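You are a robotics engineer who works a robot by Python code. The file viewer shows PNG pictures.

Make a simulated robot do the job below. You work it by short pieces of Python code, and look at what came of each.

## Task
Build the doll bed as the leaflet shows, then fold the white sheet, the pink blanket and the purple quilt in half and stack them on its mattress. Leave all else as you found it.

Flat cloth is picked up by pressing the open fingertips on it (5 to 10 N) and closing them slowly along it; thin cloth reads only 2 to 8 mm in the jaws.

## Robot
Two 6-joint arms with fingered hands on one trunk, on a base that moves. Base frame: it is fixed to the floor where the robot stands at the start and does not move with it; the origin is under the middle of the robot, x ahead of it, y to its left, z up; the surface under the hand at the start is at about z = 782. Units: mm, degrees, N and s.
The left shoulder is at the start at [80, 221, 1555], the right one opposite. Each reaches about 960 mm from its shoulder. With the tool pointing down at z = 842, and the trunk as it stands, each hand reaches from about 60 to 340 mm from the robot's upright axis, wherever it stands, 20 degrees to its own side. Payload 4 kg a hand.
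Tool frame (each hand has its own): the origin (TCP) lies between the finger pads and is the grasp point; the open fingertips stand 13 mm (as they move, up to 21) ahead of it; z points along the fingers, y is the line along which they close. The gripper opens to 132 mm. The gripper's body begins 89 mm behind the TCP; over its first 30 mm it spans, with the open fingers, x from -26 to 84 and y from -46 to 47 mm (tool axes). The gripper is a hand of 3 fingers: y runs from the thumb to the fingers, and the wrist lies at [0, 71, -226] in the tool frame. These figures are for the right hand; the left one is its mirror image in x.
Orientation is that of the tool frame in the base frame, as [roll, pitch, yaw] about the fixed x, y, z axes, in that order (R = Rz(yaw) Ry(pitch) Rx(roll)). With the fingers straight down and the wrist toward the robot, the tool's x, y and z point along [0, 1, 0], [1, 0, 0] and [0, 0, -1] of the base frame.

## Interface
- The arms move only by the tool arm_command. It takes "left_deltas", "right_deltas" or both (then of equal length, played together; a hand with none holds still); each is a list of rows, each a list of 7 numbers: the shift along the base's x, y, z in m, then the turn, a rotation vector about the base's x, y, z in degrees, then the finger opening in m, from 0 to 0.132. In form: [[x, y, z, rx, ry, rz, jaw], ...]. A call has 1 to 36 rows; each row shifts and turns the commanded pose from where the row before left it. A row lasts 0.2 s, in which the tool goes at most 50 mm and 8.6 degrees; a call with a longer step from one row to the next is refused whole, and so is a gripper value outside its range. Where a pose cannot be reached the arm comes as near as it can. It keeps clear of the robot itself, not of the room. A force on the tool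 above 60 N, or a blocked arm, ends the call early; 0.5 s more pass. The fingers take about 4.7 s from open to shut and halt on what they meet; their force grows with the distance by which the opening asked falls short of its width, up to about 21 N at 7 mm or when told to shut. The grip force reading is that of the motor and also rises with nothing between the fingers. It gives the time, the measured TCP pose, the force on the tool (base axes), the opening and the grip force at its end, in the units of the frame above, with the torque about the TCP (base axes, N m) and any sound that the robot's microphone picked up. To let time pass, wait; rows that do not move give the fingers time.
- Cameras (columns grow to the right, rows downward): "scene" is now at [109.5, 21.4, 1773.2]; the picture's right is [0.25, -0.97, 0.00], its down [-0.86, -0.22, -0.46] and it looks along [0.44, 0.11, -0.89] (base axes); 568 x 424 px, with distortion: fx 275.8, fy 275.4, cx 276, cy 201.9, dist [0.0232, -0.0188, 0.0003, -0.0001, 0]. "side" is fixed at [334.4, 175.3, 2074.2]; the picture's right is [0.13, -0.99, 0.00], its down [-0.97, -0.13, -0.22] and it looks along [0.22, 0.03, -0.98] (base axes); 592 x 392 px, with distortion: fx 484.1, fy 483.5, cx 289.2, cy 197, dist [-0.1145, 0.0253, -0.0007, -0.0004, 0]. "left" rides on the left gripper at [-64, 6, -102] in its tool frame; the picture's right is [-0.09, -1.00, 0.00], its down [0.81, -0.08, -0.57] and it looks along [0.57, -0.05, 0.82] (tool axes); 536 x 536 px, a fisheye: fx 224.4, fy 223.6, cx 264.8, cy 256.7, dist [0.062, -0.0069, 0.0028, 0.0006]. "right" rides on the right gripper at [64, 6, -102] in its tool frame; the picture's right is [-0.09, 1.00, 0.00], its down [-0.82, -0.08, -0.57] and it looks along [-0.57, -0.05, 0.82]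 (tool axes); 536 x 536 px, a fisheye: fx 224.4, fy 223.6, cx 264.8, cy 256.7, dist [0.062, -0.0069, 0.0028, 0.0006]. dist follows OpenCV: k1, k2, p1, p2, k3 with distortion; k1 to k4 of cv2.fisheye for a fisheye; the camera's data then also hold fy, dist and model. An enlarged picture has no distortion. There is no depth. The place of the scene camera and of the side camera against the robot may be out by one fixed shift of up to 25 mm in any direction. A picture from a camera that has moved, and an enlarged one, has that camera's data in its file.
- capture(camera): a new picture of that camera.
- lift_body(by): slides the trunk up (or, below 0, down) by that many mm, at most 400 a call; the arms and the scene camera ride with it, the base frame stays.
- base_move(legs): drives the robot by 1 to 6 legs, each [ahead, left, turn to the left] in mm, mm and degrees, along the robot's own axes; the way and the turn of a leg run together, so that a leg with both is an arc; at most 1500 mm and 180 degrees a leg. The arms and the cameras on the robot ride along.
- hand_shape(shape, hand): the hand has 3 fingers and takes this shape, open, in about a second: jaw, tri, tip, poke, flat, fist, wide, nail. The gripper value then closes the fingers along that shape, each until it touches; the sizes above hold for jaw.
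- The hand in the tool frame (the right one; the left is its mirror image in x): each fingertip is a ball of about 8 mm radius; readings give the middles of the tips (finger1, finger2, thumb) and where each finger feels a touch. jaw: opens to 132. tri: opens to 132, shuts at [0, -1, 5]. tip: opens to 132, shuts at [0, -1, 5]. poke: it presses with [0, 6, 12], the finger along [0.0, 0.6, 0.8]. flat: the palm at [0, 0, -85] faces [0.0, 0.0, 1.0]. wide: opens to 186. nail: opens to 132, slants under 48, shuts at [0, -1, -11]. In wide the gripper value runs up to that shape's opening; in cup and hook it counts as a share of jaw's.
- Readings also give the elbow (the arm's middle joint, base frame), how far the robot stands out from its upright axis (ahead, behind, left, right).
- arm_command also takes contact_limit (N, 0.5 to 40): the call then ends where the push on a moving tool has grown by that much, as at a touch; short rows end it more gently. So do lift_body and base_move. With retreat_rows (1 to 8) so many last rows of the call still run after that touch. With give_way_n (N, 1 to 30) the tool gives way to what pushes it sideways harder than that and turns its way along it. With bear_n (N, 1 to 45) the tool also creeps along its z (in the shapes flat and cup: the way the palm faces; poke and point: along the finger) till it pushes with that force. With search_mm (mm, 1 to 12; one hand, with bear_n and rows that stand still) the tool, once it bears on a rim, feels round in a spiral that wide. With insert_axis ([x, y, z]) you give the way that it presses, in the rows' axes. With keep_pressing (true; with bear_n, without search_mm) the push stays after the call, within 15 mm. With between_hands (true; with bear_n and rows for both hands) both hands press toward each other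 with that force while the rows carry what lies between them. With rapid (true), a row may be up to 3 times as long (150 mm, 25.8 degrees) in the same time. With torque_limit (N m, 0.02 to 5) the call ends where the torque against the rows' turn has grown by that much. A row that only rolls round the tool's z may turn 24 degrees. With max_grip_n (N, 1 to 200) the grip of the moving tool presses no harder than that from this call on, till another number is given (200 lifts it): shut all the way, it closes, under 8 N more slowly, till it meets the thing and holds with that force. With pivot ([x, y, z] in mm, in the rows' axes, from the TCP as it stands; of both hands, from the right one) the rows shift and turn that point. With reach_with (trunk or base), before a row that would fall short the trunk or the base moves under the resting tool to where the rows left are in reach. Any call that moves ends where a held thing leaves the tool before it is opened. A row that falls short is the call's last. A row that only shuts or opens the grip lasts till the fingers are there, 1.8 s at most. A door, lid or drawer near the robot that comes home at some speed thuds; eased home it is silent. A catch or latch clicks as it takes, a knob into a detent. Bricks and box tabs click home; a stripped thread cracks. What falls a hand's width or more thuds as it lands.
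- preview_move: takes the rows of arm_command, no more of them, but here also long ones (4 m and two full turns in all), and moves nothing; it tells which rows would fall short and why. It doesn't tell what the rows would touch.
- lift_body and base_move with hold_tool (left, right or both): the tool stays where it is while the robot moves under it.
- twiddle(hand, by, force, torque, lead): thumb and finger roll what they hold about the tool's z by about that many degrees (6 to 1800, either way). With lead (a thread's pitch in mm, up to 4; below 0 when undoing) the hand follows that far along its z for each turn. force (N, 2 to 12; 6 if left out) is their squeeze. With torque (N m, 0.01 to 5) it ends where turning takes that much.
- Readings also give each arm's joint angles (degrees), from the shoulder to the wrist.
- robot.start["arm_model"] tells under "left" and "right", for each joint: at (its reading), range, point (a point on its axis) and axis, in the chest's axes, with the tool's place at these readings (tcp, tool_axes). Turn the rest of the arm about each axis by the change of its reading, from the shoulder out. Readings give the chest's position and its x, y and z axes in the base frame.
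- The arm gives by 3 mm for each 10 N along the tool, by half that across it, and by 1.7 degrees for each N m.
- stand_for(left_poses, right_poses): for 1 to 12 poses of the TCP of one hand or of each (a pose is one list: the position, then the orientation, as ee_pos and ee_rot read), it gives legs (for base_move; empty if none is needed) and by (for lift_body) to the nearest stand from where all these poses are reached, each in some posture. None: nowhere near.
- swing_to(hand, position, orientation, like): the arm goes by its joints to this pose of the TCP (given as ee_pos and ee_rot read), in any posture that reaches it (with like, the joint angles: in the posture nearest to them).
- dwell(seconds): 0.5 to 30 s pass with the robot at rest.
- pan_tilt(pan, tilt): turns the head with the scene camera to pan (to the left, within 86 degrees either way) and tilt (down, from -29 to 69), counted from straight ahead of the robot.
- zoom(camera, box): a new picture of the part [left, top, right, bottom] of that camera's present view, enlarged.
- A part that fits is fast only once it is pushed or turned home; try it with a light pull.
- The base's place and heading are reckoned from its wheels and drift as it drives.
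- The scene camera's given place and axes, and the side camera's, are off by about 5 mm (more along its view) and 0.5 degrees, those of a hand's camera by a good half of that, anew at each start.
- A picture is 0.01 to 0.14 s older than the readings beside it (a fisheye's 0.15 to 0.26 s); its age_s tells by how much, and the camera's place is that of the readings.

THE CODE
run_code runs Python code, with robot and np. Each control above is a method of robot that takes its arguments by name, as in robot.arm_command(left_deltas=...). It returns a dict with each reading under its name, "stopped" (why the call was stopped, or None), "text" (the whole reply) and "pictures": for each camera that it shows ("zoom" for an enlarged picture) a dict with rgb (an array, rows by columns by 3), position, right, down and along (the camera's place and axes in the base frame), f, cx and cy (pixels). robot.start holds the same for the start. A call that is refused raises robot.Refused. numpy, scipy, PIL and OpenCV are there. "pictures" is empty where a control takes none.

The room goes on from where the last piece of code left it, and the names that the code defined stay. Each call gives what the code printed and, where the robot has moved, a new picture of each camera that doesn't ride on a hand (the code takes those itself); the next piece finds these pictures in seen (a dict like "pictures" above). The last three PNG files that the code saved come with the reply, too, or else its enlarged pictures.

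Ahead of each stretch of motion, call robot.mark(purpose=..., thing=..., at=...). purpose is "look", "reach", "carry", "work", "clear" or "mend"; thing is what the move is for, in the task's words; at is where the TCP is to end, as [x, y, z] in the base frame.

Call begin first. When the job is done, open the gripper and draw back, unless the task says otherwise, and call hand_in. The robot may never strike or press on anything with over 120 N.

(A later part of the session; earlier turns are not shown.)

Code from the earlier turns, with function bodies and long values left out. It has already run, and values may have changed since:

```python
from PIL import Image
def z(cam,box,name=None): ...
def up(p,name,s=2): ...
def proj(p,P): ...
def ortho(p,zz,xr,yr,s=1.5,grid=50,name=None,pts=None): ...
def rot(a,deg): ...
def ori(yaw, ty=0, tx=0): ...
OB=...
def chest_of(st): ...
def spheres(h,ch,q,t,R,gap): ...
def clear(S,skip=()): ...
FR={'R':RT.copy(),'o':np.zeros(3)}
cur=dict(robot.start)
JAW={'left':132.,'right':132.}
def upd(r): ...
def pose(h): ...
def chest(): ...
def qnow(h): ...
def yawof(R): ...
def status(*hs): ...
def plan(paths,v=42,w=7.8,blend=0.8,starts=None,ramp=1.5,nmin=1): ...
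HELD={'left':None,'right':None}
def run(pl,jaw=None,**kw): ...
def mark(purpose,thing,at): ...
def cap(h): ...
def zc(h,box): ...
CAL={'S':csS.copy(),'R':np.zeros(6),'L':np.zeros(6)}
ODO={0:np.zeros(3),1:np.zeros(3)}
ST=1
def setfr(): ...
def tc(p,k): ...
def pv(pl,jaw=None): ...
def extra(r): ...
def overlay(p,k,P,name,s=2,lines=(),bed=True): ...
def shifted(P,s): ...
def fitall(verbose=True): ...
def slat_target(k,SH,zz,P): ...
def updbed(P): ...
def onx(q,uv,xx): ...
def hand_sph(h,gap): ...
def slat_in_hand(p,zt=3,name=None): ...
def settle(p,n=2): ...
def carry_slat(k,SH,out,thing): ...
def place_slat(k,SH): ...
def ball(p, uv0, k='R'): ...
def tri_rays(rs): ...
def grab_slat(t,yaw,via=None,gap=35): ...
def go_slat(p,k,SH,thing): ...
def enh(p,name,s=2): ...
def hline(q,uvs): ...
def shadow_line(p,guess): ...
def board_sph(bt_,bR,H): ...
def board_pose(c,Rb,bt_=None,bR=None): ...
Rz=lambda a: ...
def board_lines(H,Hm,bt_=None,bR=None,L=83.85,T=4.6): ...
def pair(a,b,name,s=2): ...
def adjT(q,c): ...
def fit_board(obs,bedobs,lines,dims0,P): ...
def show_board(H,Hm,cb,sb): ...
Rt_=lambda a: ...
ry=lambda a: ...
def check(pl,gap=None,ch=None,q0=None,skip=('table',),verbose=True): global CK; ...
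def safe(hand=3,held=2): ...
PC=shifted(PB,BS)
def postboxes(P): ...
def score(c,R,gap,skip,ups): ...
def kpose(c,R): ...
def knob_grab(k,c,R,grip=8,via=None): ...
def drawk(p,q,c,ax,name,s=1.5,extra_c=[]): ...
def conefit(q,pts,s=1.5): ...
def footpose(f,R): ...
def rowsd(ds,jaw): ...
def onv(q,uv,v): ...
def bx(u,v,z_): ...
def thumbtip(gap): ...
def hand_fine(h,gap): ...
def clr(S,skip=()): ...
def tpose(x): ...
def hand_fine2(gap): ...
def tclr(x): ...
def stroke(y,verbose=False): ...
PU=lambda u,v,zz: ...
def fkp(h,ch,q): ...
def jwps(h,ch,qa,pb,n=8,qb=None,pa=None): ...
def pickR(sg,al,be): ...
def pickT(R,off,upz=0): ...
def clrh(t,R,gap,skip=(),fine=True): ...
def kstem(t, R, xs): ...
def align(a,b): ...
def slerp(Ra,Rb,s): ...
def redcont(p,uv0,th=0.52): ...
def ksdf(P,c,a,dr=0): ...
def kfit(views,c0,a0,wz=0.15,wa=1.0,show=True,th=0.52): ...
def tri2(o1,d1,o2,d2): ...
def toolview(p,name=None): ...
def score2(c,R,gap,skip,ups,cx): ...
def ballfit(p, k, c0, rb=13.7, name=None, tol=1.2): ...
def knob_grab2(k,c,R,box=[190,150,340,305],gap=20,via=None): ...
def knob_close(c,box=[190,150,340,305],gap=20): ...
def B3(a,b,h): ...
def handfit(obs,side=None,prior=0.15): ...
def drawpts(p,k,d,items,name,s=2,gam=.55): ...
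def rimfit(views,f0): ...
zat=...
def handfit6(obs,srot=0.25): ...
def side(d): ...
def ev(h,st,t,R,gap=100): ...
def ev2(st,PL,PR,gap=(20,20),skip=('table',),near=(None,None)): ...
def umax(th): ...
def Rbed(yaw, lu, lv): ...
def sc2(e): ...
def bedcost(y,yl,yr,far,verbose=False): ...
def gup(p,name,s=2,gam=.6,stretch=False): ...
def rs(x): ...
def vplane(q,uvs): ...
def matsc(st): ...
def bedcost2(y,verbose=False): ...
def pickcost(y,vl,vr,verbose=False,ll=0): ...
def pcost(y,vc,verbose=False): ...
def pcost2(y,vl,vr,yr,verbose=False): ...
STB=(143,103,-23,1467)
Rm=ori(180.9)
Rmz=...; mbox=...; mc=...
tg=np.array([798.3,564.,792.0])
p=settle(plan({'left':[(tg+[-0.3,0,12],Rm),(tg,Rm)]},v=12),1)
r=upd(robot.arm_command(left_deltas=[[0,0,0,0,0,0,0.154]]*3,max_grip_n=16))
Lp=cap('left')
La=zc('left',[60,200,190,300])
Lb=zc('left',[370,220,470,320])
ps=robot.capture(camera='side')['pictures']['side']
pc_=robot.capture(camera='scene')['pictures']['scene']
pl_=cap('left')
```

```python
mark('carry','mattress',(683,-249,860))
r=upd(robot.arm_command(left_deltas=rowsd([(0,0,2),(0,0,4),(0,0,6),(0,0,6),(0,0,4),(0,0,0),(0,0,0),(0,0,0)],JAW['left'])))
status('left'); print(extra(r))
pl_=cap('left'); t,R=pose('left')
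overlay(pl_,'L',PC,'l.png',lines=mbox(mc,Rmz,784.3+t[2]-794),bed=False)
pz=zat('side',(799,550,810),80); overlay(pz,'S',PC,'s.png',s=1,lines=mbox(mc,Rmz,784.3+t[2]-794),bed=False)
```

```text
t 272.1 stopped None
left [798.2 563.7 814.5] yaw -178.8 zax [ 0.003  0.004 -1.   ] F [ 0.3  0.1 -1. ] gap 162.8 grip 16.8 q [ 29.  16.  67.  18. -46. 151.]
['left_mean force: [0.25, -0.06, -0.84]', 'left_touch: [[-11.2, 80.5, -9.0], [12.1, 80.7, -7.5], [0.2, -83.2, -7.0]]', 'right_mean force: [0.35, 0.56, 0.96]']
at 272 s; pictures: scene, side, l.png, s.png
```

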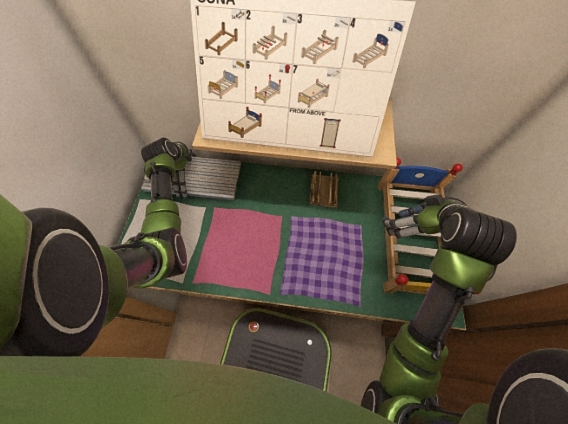

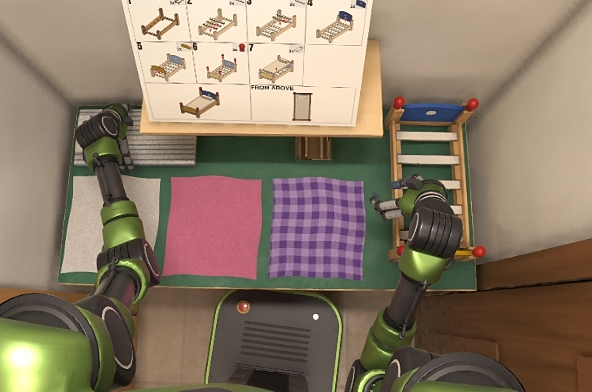

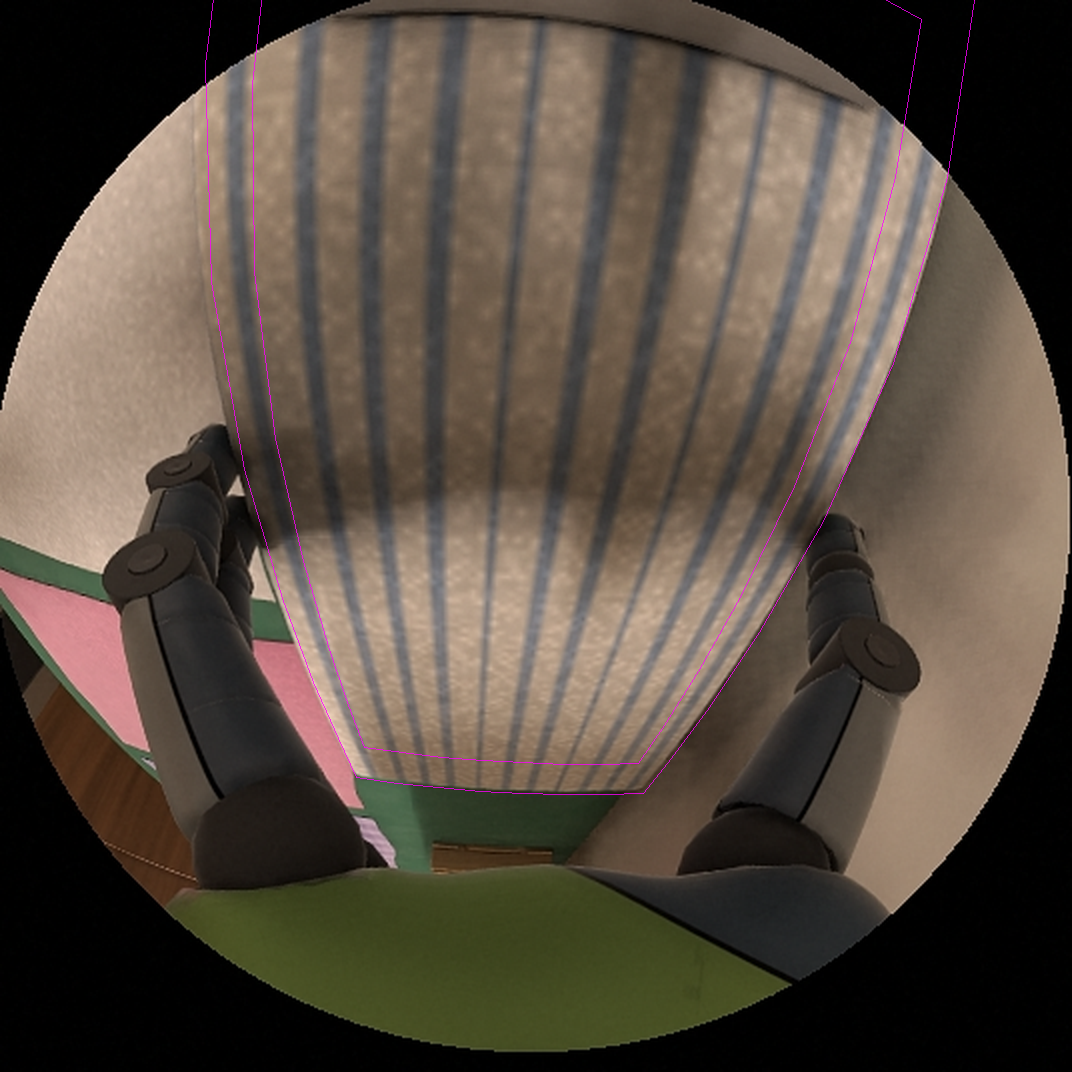

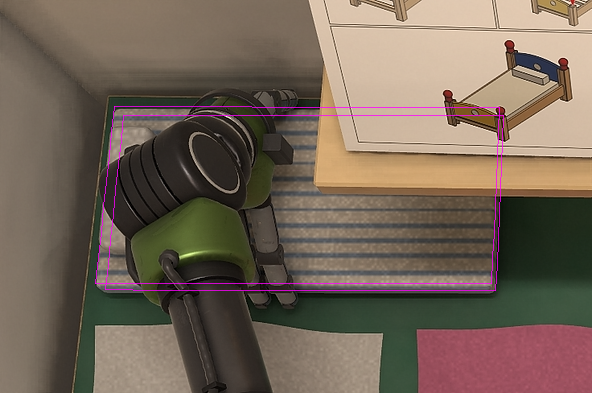

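```python
t,R=pose('left')
# mattress in the tool frame
MT_c=np.array([ (R.T@(np.array([799,550,0])-np.array([799.1,563.8,0])))[0], -1.3, 0]); print(MT_c)
MT_top=-9.3; MT_bot=9.7
def mlines(t,R,L=337,W=163.5,cx_=None):
    c=MT_c if cx_ is None else cx_
    P=[t+R@np.array([c[0]+a*L/2,c[1]+b*W/2,zz]) for zz in (MT_bot,MT_top) for a,b in ((-1,-1),(1,-1),(1,1),(-1,1))]
    return [(P[i],P[(i+1)%4]) for i in range(4)]+[(P[4+i],P[4+(i+1)%4]) for i in range(4)]
S=[]
for a in np.linspace(-159,159,17):
    for b in np.linspace(-72,72,7):
        S.append([MT_c[0]+a,MT_c[1]+b,0.2,9.5])
sx=-np.sign(MT_c[0])
for b in np.linspace(-40,40,4): S.append([MT_c[0]+sx*140,b,-20,18])
HELD['left']=np.array(S)
OBm={k:OB.pop(k) for k in ('matt','pillow')}
print(chest(), chest_of((178.8,170.1,-6.9,1467)))
for st in [STB,(150,110,-20,1467),(160,120,-15,1467),(178.8,170.1,-6.9,1467)]:
    print(st, umax(st[2]))
    for tt in [(683,-249,858),(683,-249,958),(620,-249,958),(600,-100,958)]:
        print('   ',tt,ev('left',st,np.array(tt,float),ori(90),163))
```

```text
[13.79511364 -1.3         0.        ]
(array([ 179.80098885,  171.0533704 , 1466.8       ]), array([[ 9.92936454e-01,  1.18632809e-01,  1.85857964e-03],
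       [-1.18633710e-01,  9.92938013e-01,  3.81664521e-04],
       [-1.80017644e-03, -5.99458814e-04,  9.99998200e-01]])) (array([ 185.92950665,  170.74817814, 1467.        ]), array([[ 0.9927526 ,  0.12013447,  0.00315846],
       [-0.12013853,  0.9927565 ,  0.00112872],
       [-0.00299998, -0.00149999,  0.99999438]]))
(143, 103, -23, 1467) 148.22134176138695
    (683, -249, 858) (36, 2, 37, 'shelf11', [-27, 39, 38, 33, -49, 124])
    (683, -249, 958) (36, 5, 42, 'shelf11', [-27, 35, 62, 27, -67, 136])
    (620, -249, 958) (29, 5, 78, 'shelf11', [-32, 28, 74, 23, -69, 143])
    (600, -100, 958) (33, 1, 48, 'shelf12', [-23, 8, 102, 27, -80, 138])
(150, 110, -20, 1467) 152.13611114863863
    (683, -249, 858) (26, 2, 35, 'shelf10', [-31, 44, 28, 35, -45, 122])
    (683, -249, 958) (36, 5, 42, 'shelf11', [-31, 37, 57, 27, -64, 136])
    (620, -249, 958) (29, 5, 78, 'shelf11', [-36, 30, 70, 23, -67, 143])
    (600, -100, 958) (33, 5, 48, 'shelf12', [-27, 10, 100, 27, -79, 139])
(160, 120, -15, 1467) 159.64687002424967
    (683, -249, 858) None
    (683, -249, 958) (37, 5, 43, 'shelf11', [-37, 42, 48, 27, -61, 135])
    (620, -249, 958) (29, 5, 78, 'shelf11', [-42, 34, 63, 23, -64, 143])
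    (600, -100, 958) (32, 5, 48, 'shelf12', [-33, 13, 96, 26, -78, 140])
(178.8, 170.1, -6.9, 1467) 174.29478586838576
    (683, -249, 858) None
    (683, -249, 958) None
    (620, -249, 958) (32, 2, 80, 'shelf11', [-52, 50, 34, 25, -51, 139])
    (600, -100, 958) (30, 5, 48, 'shelf12', [-46, 22, 83, 24, -73, 142])
at 272 s; pictures: none, as the robot has not moved
```

```python
def axis_now():
    l=[x for x in cur['text'].split('\n') if x.startswith('robot x')]; return l
print(axis_now(), [k for k in cur.keys()])
def moved(ch,pose_,a0,a1):
    # rigid motion of the robot from axis pose a0=(u,v,h) to a1
    Rd=rot([0,0,1],a1[2]-a0[2]); f=lambda p: Rd@(np.asarray(p)-[a0[0],a0[1],0])+[a1[0],a1[1],0]
    return (f(ch[0]),Rd@ch[1]),(f(pose_[0]),Rd@pose_[1])
def leg_for(a0,a1):
    th=np.radians(a1[2]-a0[2]); d=rot([0,0,1],-a0[2])[:2,:2]@(np.array(a1[:2])-a0[:2])
    if abs(th)<1e-6: v=d
    else: v=np.linalg.solve(np.array([[np.sin(th),-(1-np.cos(th))],[1-np.cos(th),np.sin(th)]])/th,d)
    return [float(v[0]),float(v[1]),float(a1[2]-a0[2])]
def arc(a0,leg,s):
    th=np.radians(leg[2])*s
    M=np.eye(2) if abs(th)<1e-9 else np.array([[np.sin(th),-(1-np.cos(th))],[1-np.cos(th),np.sin(th)]])/th
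    p=np.array(a0[:2])+rot([0,0,1],a0[2])[:2,:2]@(M@(np.array(leg[:2])*s)); return np.array([p[0],p[1],a0[2]+leg[2]*s])
def front(a): t_=np.radians(a[2]); return a[0]+126*np.cos(t_)+130*abs(np.sin(t_))+115
def drive_check(a0,legs,P,Q,gaps,ch=None,n=6,skip=('table',)):
    ch=ch or chest(); a=np.array(a0,float)
    for leg in legs:
        for s in np.linspace(0,1,n+1)[1:]:
            a1=arc(a,leg,s); o=[]
            for h in ('left','right'):
                c2,p2=moved(ch,P[h],a0,a1); ar,H=spheres(h,c2,Q[h],*p2,gaps[h]); e=[clear(ar),clear(H,skip)]
                if HELD[h] is not None:
                    Hs=HELD[h].copy(); Hs[:,:3]=Hs[:,:3]@p2[1].T+p2[0]; e.append(clear(Hs,skip))
                o.append(e)
            print(a1.round(1),'front',round(front(a1),1),o)
        a=arc(a,leg,1)
    return a
A0=np.array([178.8,170.1,-6.9]); A1=np.array([141,103,-23.])
leg=leg_for(A0,A1); print(leg)
t,R=pose('left')
Pm=(np.array([600,380,960.]),ori(160))
p1=plan({'left':[(t+[0,0,14],R),(np.array([640,560,880.]),R),Pm]},v=36,w=6)
qe=check(p1,gap=163)
P={'left':Pm,'right':pose('right')}; Q={'left':qe['left'],'right':qnow('right')}
drive_check(A0,[leg],P,Q,{'left':163,'right':35})
c2,pL=moved(chest(),Pm,A0,A1); _,pR=moved(chest(),pose('right'),A0,A1); print(pL[0],yawof(pL[1]),pR[0])
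p2=plan({'left':[(np.array([600,0,962.]),ori(105)),(np.array([610,-249,962.]),ori(90)),(np.array([683,-249,962.]),ori(90)),(np.array([683,-249,858.]),ori(90))],'right':[pR]},starts={'left':pL,'right':pR},v=36,w=6)
check(p2,gap={'left':163,'right':35},ch=c2,q0=Q)
```

```text
['robot x, y, heading: [158.4, 190.0, -0.1]'] ['stopped', 'text', 't', 'left_ee_pos', 'left_ee_rot', 'left_force', 'left_ft_torque', 'left_finger_gap', 'left_grasp_force', 'left_shape', 'left_fingertips', 'left_joint angles', 'left_elbow', 'right_ee_pos', 'right_ee_rot', 'right_force', 'right_ft_torque', 'right_finger_gap', 'right_grasp_force', 'right_shape', 'right_fingertips', 'right_joint angles', 'right_elbow', 'trunk travel left (down, up)', 'robot x, y, heading', 'stands out', 'chest position', 'chest axes', 'head pan, tilt', 'pictures', 'arm_model', "left joints allow a turn about the tool's z of", "right joints allow a turn about the tool's z of", 'stops so far', 'stopped in leg 1', 'right hand out of reach, approached as far as the arm can', 'right_touch', 'stopped in row 4 (right hand)', 'stopped in row 6 (right hand)', 'left_mean force', 'right_mean force', 'stopped in row 9 (right hand)', 'stopped in row 5 (right hand)', 'stopped in row 10 (right hand)', 'stopped in row 8 (right hand)', 'stopped in row 3 (right hand)', 'stopped in row 21 (right hand)', 'stopped in row 15 (right hand)', 'heard', 'stopped in row 7 (right hand)', 'stopped in row 13 (right hand)', 'left_touch']
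[-19.27367690254255, -74.82618198031223, -16.1]
left 13 rows; joint margin (8, 11, 1) arm (81.4, 'shelf11', 1) hand (15.0, 'back23', 0) held (26.2, 'back112', 0) dq 8 q end [ 12. -18. 129.  17. -75. 155.]
  arm to arm (250, 9, 5, 4)
[173.8 158.2  -9.6] front 434.7 [[(117.0, 'shelf12'), (51.7, 'shelf1'), (125.1, 'shelf119')], [(189.9, 'rdoor13'), (129.4, 'shelf23')]]
[168.3 146.6 -12.3] front 434.1 [[(112.2, 'shelf12'), (49.5, 'shelf1'), (124.0, 'shelf119')], [(166.0, 'rdoor13'), (127.9, 'kNL11')]]
[162.3 135.2 -15. ] front 432.5 [[(108.7, 'shelf12'), (48.7, 'shelf1'), (124.0, 'shelf119')], [(143.1, 'rdoor13'), (124.4, 'kNL11')]]
[155.7 124.2 -17.6] front 430.1 [[(106.6, 'shelf12'), (49.3, 'shelf1'), (124.0, 'shelf119')], [(121.3, 'rdoor13'), (106.6, 'rdoor1')]]
[148.6 113.4 -20.3] front 426.9 [[(105.8, 'shelf12'), (51.2, 'shelf1'), (124.0, 'shelf119')], [(100.6, 'rdoor13'), (81.3, 'rdoor1')]]
[141. 103. -23.] front 422.8 [[(106.3, 'shelf12'), (54.6, 'shelf1'), (124.0, 'shelf119')], [(81.0, 'rdoor13'), (57.4, 'rdoor1')]]
[603.88852546 187.86261249 960.        ] 143.9 [ 461.7852893  -258.08010975 1070.        ]
left 20 rows; joint margin (8, 0, 1) arm (32.9, 'shelf11', 17) hand (-6.0, 'railL11', 19) held (4.9, 'pFR0', 17) dq 10 q end [-27.  41.  33.  34. -47. 122.]
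right 20 rows; joint margin (7, 0, 2) arm (80.9, 'rdoor13', 0) hand (57.4, 'rdoor1', 0) held (999,) dq 1 q end [   8.  -12.  140.   -0.  -85. -135.]
  arm to arm (90, 12, 43, 31)
at 272 s; pictures: none, as the robot has not moved
```

```python
Pm=(np.array([605,400,960.]),ori(165))
t,R=pose('left')
p1=plan({'left':[(t+[-2,0,14],R),(np.array([650,555,885.]),R),Pm]},v=34,w=5,ramp=2.5)
check(p1,gap=163)
if safe() and pv(p1):
    r=run(p1); status('left'); print(extra(r))
    if not r['stopped'] and abs(cur['left_finger_gap']-162.8)<3:
        r=upd(robot.base_move(legs=[leg])); print(r['text'])
```

```text
left 13 rows; joint margin (8, 12, 1) arm (79.6, 'shelf13', 3) hand (14.2, 'back23', 0) held (25.5, 'back112', 0) dq 8 q end [ 15. -17. 128.  16. -74. 157.]
  arm to arm (253, 9, 5, 4)
["left joints allow a turn about the tool's z of: [70.0, -10.0]", 'stops so far: 1']
t 275.2 stopped None
left [605.5 399.5 960.4] yaw 165.1 zax [-0.    -0.002 -1.   ] F [ 0.3  0.2 -0.9] gap 162.8 grip 15.5 q [ 15. -18. 129.  16. -74. 157.]
['left_touch: [[-11.5, 79.8, -8.5], [12.6, 80.6, -7.4], [0.1, -83.6, -7.5]]']
t: 276.7
left_ee_pos: [588.5, 279.5, 959.4]
left_ee_rot: [180.0, -0.3, -114.0]
left_force: [0.1, 0.4, -0.5]
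left_ft_torque: [-0.05, 0.02, 0.0]
left_finger_gap: 162.8
left_grasp_force: 16.3
left_shape: wide
left_fingertips: [[-12.3, 87.1, -3.2], [11.9, 87.8, -2.8], [0.9, -90.8, -5.9]]
left_touch: [[-10.3, 79.9, -8.6], [12.5, 81.4, -8.1], [-0.5, -83.2, -7.2]]
left_joint angles: [15.4, -17.4, 0.0, 128.7, 15.6, -74.2, 157.4]
left_elbow: [189.0, 310.0, 1098.0]
right_ee_pos: [493.1, -199.2, 1070.0]
right_ee_rot: [173.6, 28.7, -150.1]
right_force: [0.5, 0.5, 1.3]
right_ft_torque: [-0.1, 0.14, 0.0]
right_finger_gap: 34.7
right_grasp_force: 0.0
right_shape: jaw
right_fingertips: [[12.6, 25.3, 5.2], [-12.0, 24.9, 5.2], [0.3, -25.7, 3.8]]
right_joint angles: [8.5, -12.5, 0.0, 140.5, 0.3, -84.8, -135.4]
right_elbow: [104.0, -97.0, 1093.0]
trunk travel left (down, up): [-719.0, 121.0]
robot x, y, heading: [127.5, 118.0, -16.1]
stands out: [500.0, 290.0, 370.0, 320.0]
chest position: [131.2, 121.7, 1466.8]
chest axes: [[0.9617, -0.2741, -0.0018], [0.2741, 0.9617, -0.0025], [0.0024, 0.0019, 1.0]]
head pan, tilt: [14.2, 62.7]
stops so far: 1
at 277 s; pictures: scene, side
```

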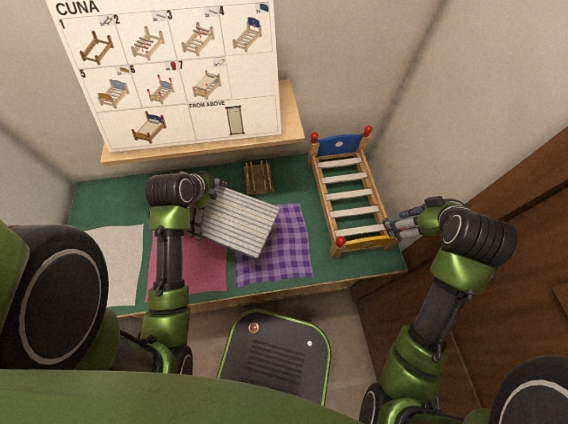

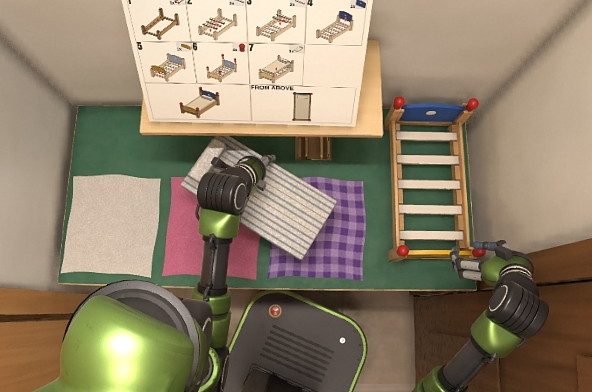

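```python
ODO[2]=ODO[1].copy(); ST=2; setfr()
pc_=robot.capture(camera='scene')['pictures']['scene']
q=tc(pc_,'C'); uv=proj(q,np.array([669,-249,850.])); print(uv)
pz=z('scene',[int(uv[0]-100),int(uv[1]-80),int(uv[0]+100),int(uv[1]+70)])
overlay(pz,'C',PC,'c.png',s=2)
pz2=zat('side',(669,-249,860),125); overlay(pz2,'S',PC,'s.png',s=2)
t,R=pose('left'); print(t,yawof(R))
pz3=zat('side',t+R@MT_c,100); overlay(pz3,'S',PC,'s2.png',s=2,lines=mlines(t,R),bed=False)
```

```text
[349.72253561 191.72766722]
[616.47925897 207.64965999 959.4       ] 149.15238574272146
at 277 s; pictures: c.png, s.png, s2.png
```

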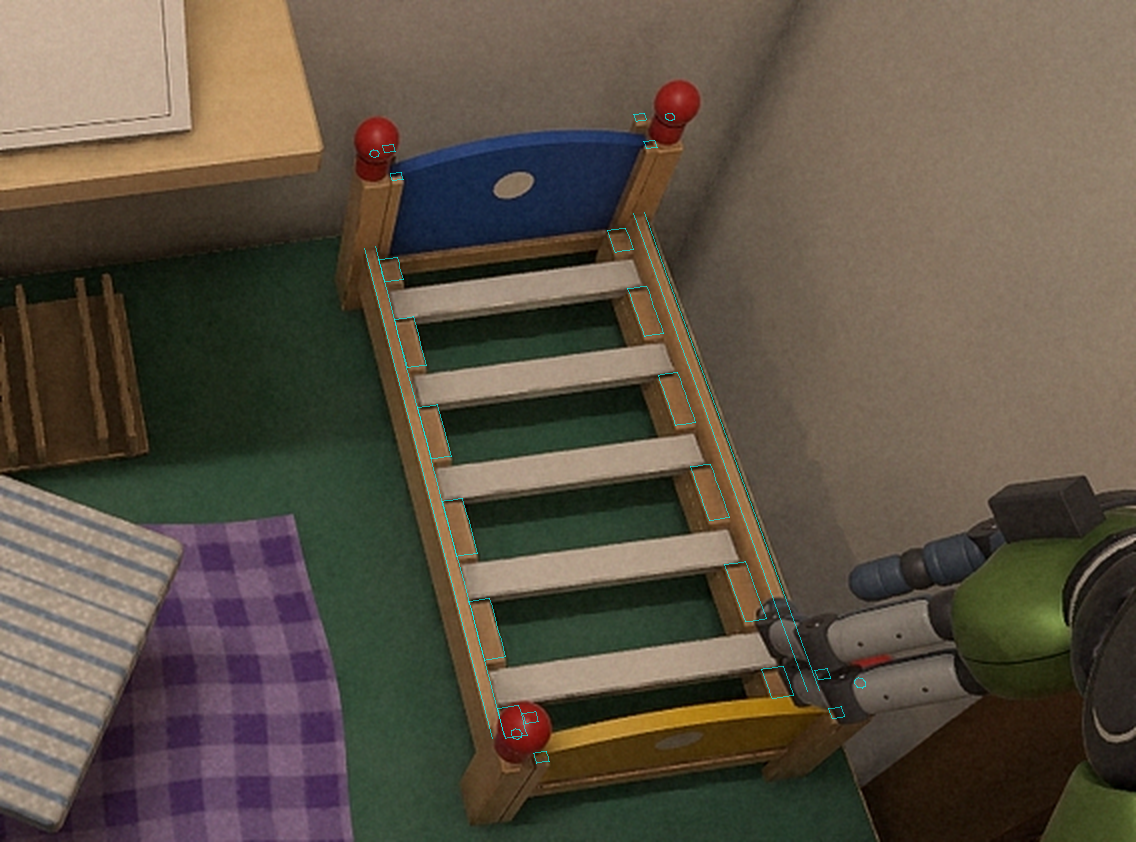

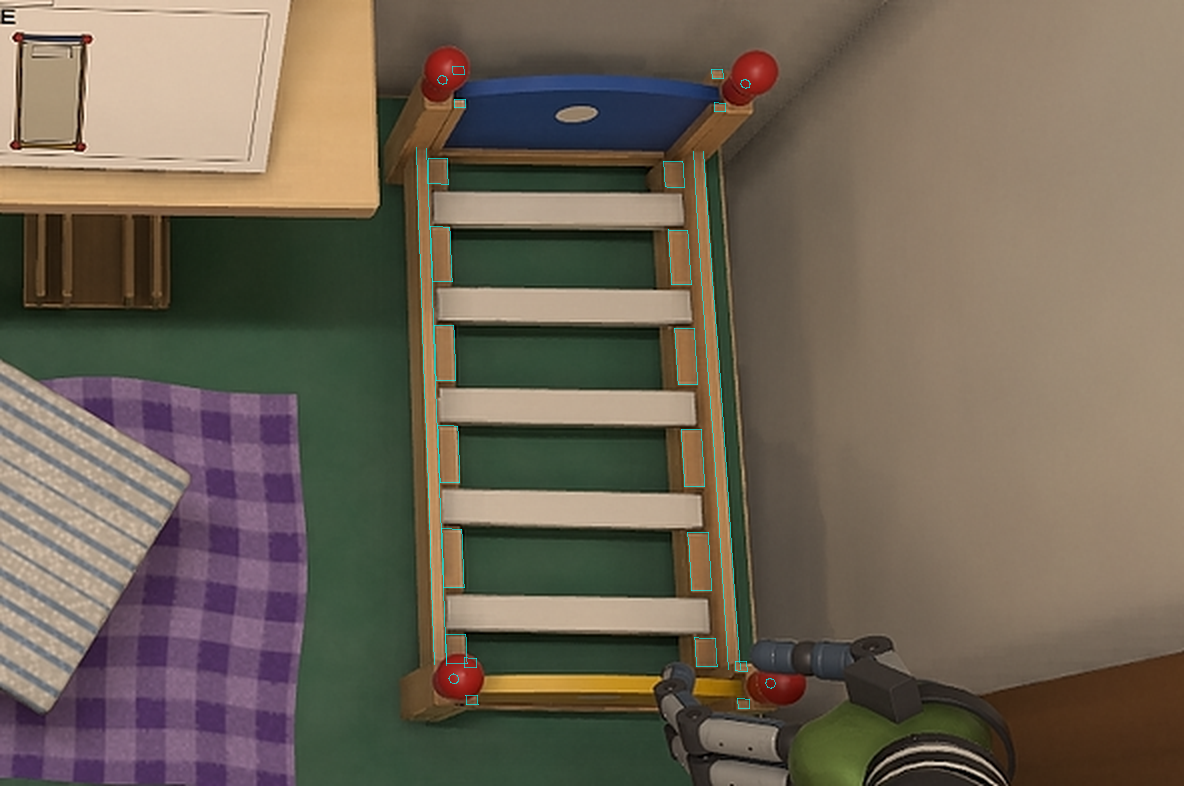

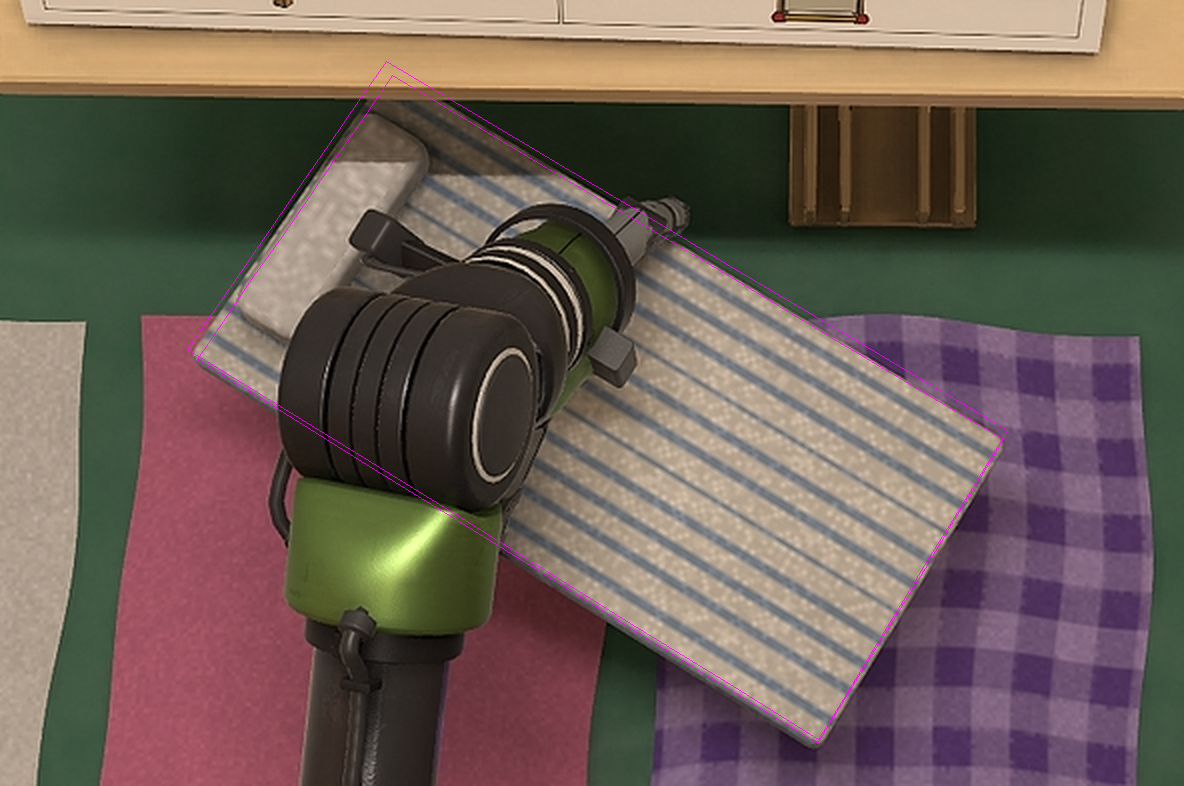

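```python
Rb=ori(90.1)
p2=plan({'left':[(np.array([605,20,964.]),ori(108)),(np.array([622,-230,964.]),Rb),(np.array([680,-250,948.]),Rb)]},v=36,w=6,ramp=2.5)
check(p2,gap=163)
if safe() and pv(p2):
    r=run(settle(p2,3)); status('left'); print(extra(r))
    t,R=pose('left')
    pz2=zat('side',(669,-249,900),110); overlay(pz2,'S',PC,'s.png',s=2,lines=mlines(t,R))
    pl_=cap('left'); overlay(pl_,'L',PC,'l.png',s=2,lines=mlines(t,R))
    pc_=robot.capture(camera='scene')['pictures']['scene'];  uv=proj(tc(pc_,'C'),np.array([669,-249,890.]))
    pz=z('scene',[int(uv[0]-100),int(uv[1]-75),int(uv[0]+100),int(uv[1]+75)]); overlay(pz,'C',PC,'c.png',s=2,lines=mlines(t,R))
```

```text
left 19 rows; joint margin (9, 0, 1) arm (41.0, 'shelf11', 18) hand (37.2, 'shelf6', 10) held (8.3, 'kFR0', 18) dq 9 q end [-27.  36.  58.  27. -64. 135.]
  arm to arm (99, 14, 43, 31)
["left joints allow a turn about the tool's z of: [60.0, -30.0]", 'stops so far: 1']
t 282.0 stopped None
left [ 678.2 -251.6  948.5] yaw 90.2 zax [ 0.007 -0.003 -1.   ] F [-0.2 -0.3 -0.4] gap 162.8 grip 16.2 q [-28.  35.  61.  27. -65. 136.]
['left_mean force: [0.02, -0.02, -0.6]', 'left_touch: [[-10.9, 80.0, -8.8], [11.7, 80.6, -8.2], [-0.2, -82.9, -7.6]]', 'right_mean force: [0.2, 0.44, 0.92]']
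at 282 s; pictures: scene, side, s.png, l.png, c.png
```

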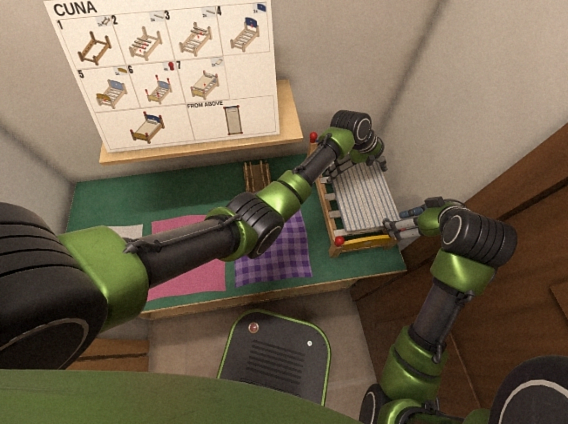

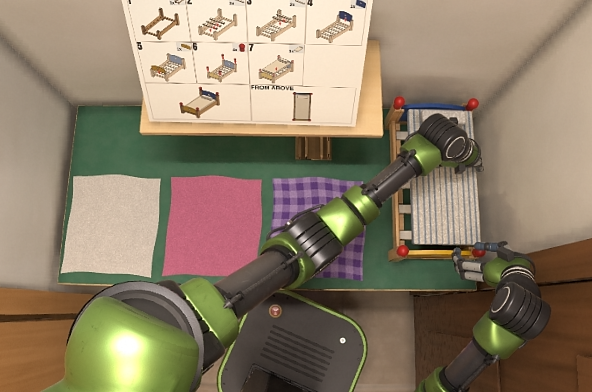

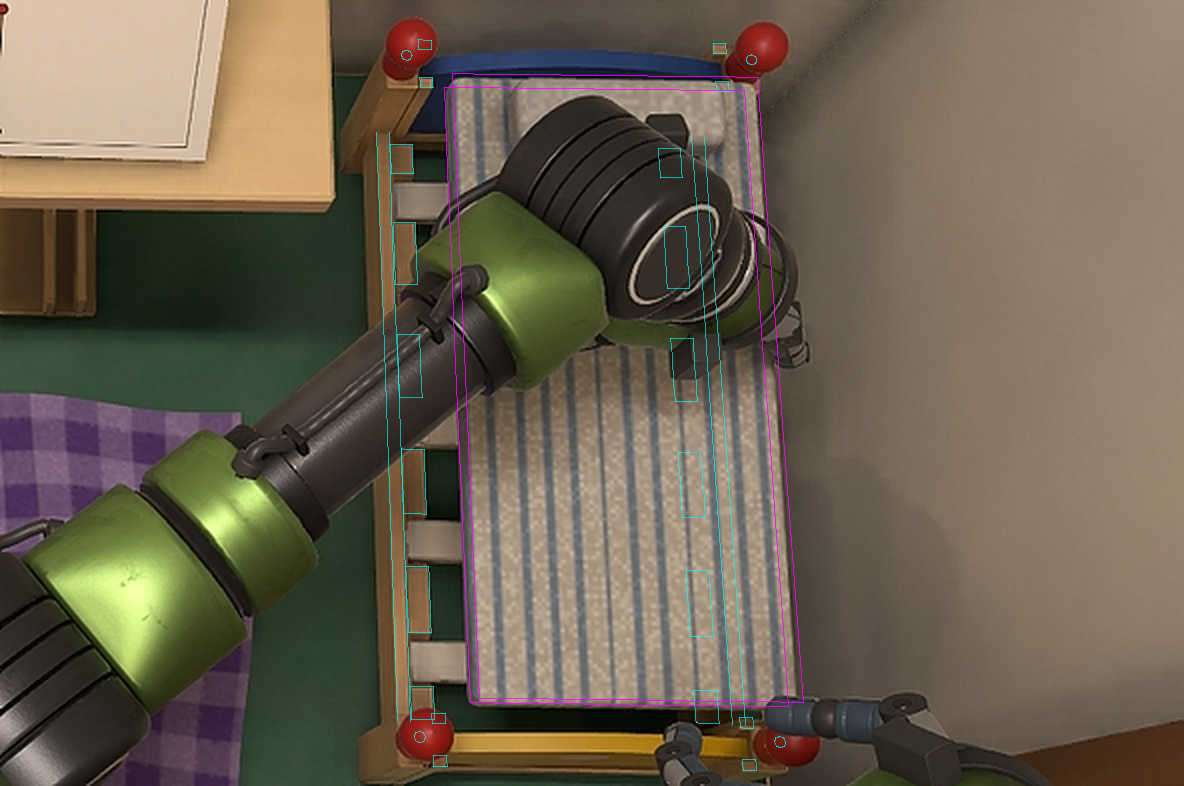

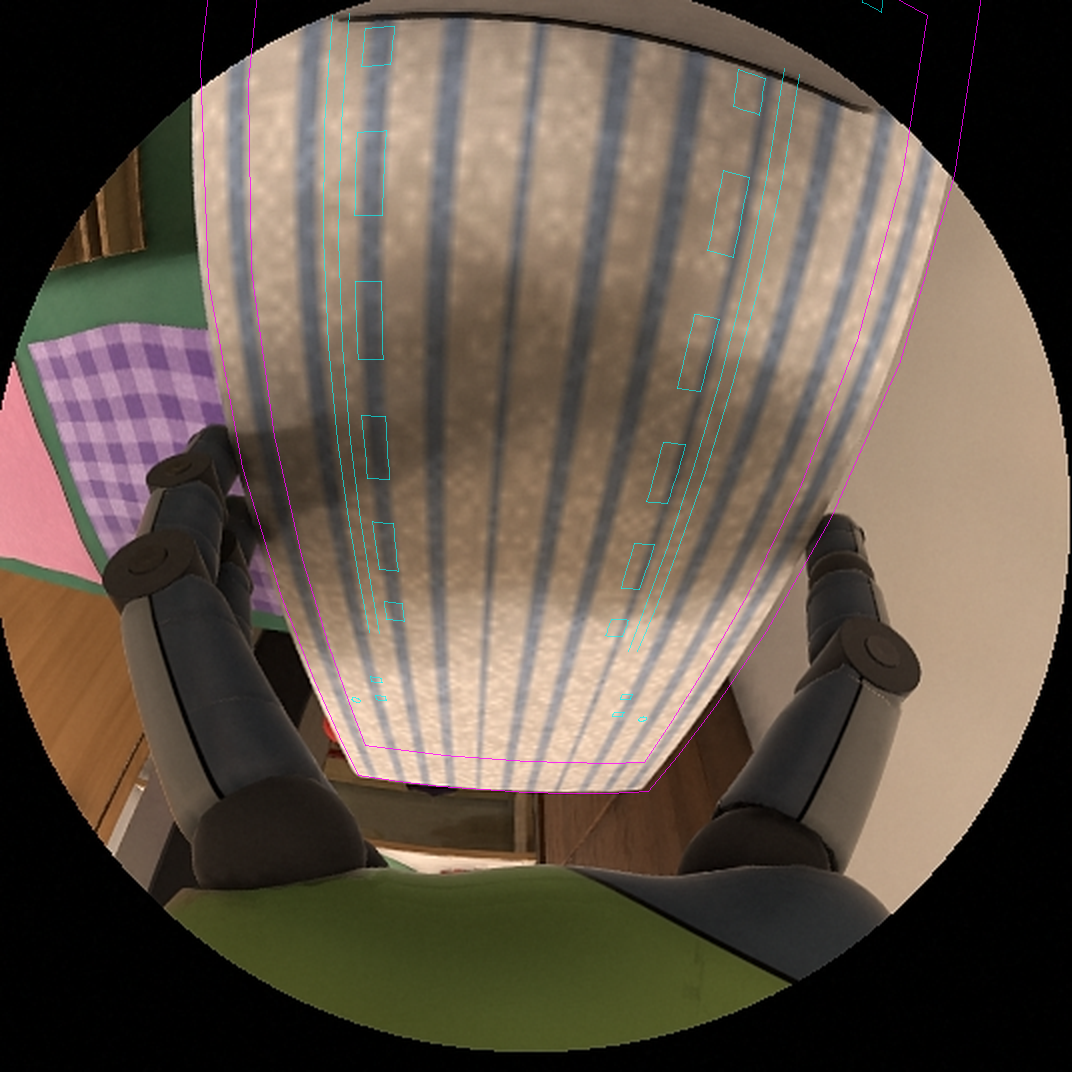

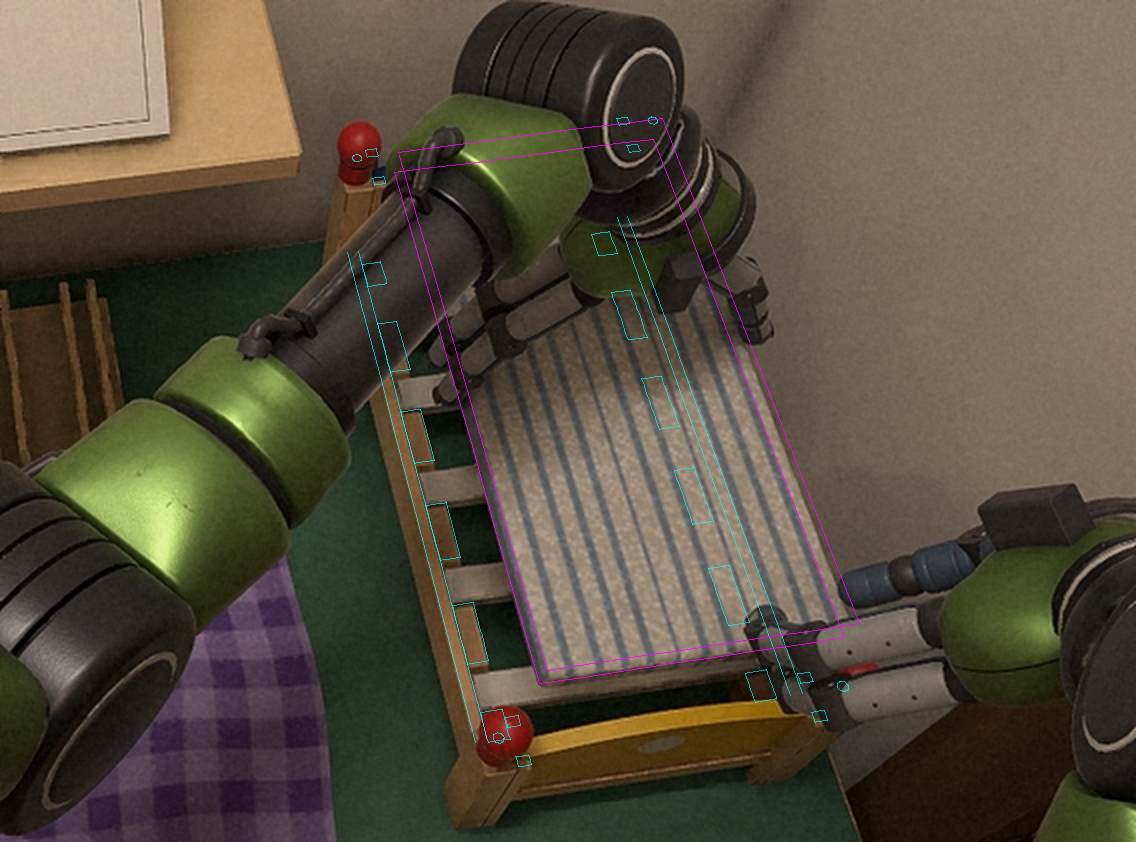

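```python
t,R=pose('left')
pa=zat('side',(835,-250,950),50); pb=zat('side',(497,-250,945),50)
overlay(pa,'S',PC,'a.png',s=2,lines=mlines(t,R)); overlay(pb,'S',PC,'b.png',s=2,lines=mlines(t,R))
ia=ortho(tc(pa,'S'),955,(800,860),(-350,-150),5,10); ib=ortho(tc(pb,'S'),943,(475,535),(-350,-150),5,10)
im=Image.new('RGB',(1000,600)); im.paste(ia,(0,0)); im.paste(ib,(0,300)); im.save('o.png')
print(tc(pa,'S')['position'])
```

```text
[ 347.42976937  118.64528161 2073.14431396]
at 282 s; pictures: a.png, b.png, o.png
```

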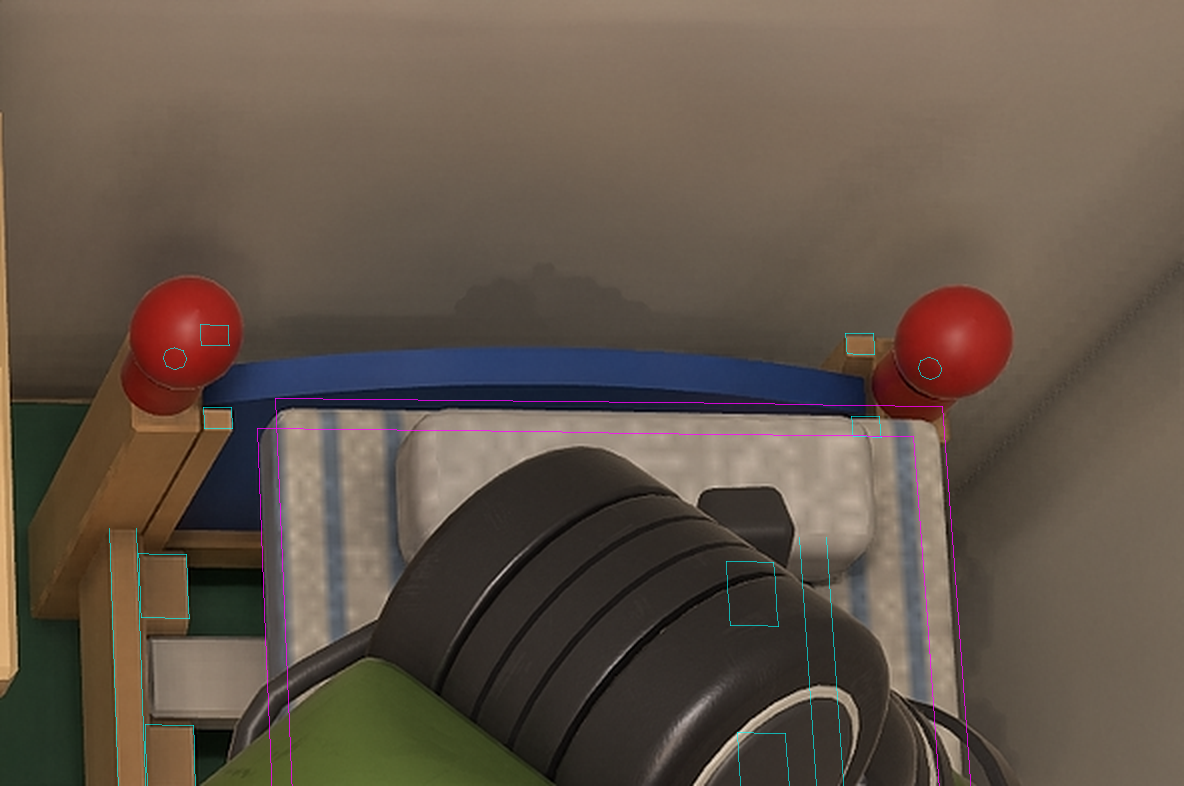

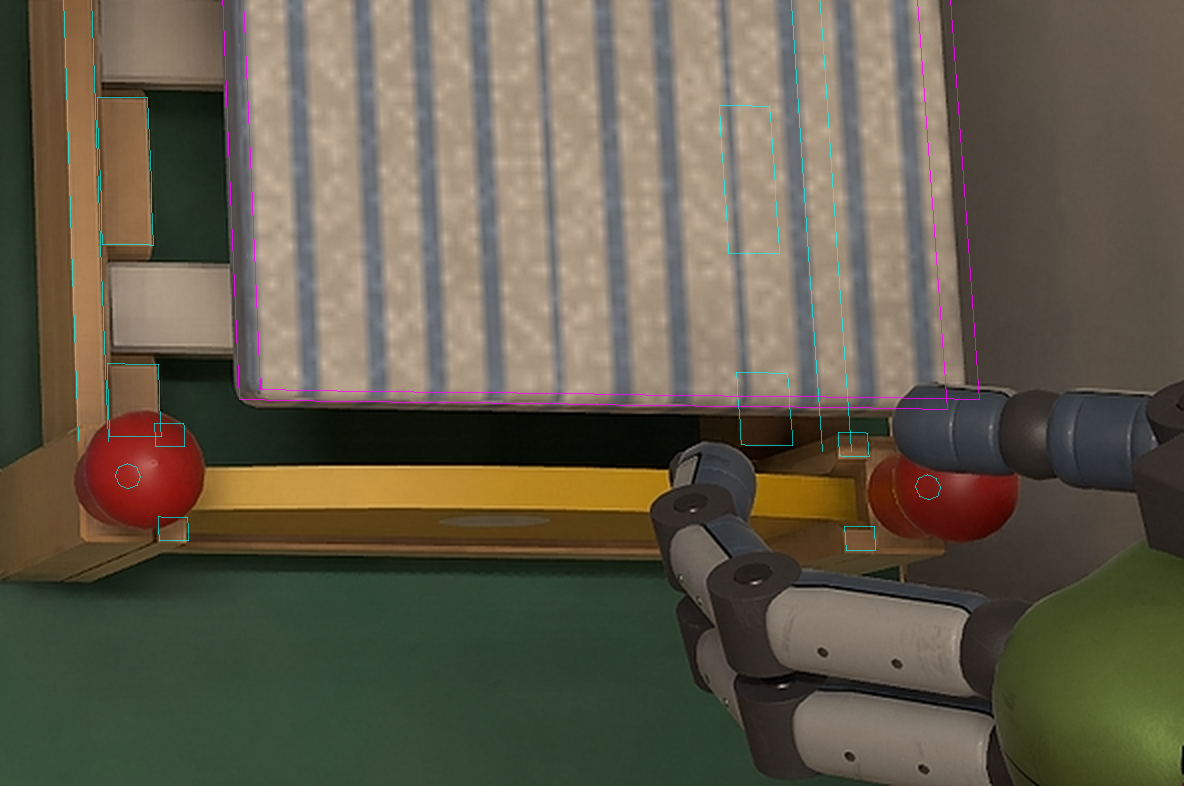

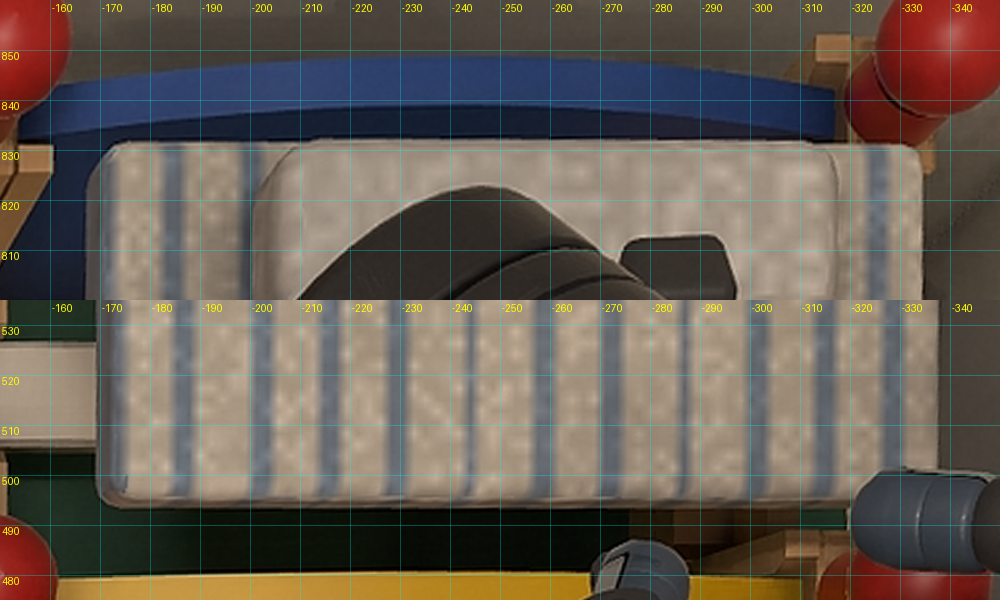

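```python
t,R=pose('left')
Rb2=ori(yawof(R)+0.3)
tg=t+[6.6,2.6,0]; TG=tg.copy()
p3=plan({'left':[(np.array([tg[0],tg[1],938.]),Rb2),(np.array([tg[0],tg[1],868.]),Rb2)]},v=11,w=2,ramp=2,blend=0.4)
check(p3,gap=163)
if pv(p3):
    r=run(settle(p3,2)); status('left'); print(extra(r))
    t,R=pose('left')
    pa=zat('side',(835,-250,870),50); pb=zat('side',(497,-250,865),50)
    MT_c2=MT_c+np.array([2.0,1.4,0])
    overlay(pa,'S',PC,'a.png',s=2,lines=mlines(t,R,cx_=MT_c2)); overlay(pb,'S',PC,'b.png',s=2,lines=mlines(t,R,cx_=MT_c2))
    pl_=cap('left'); overlay(pl_,'L',PC,'l.png',s=2,lines=mlines(t,R))
```

```text
left 10 rows; joint margin (36, 9, 2) arm (32.5, 'shelf11', 4) hand (4.0, 'railL11', 9) held (3.2, 'pFR0', 3) dq 3 q end [-27.  40.  38.  33. -50. 125.]
  arm to arm (147, 0, 43, 37)
["left joints allow a turn about the tool's z of: [20.0, -30.0]", 'stops so far: 1']
t 284.5 stopped None
left [ 684.7 -249.   868.1] yaw 90.6 zax [-0.004  0.002 -1.   ] F [ 0.1 -0.2 -0.5] gap 162.8 grip 16.2 q [-27.  39.  40.  32. -51. 126.]
['left_mean force: [0.28, -0.01, -0.56]', 'left_touch: [[-11.8, 80.4, -9.7], [11.9, 81.0, -8.0], [0.1, -83.0, -7.2]]', 'right_mean force: [0.19, 0.45, 0.91]']
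at 285 s; pictures: scene, side, a.png, b.png, l.png
```

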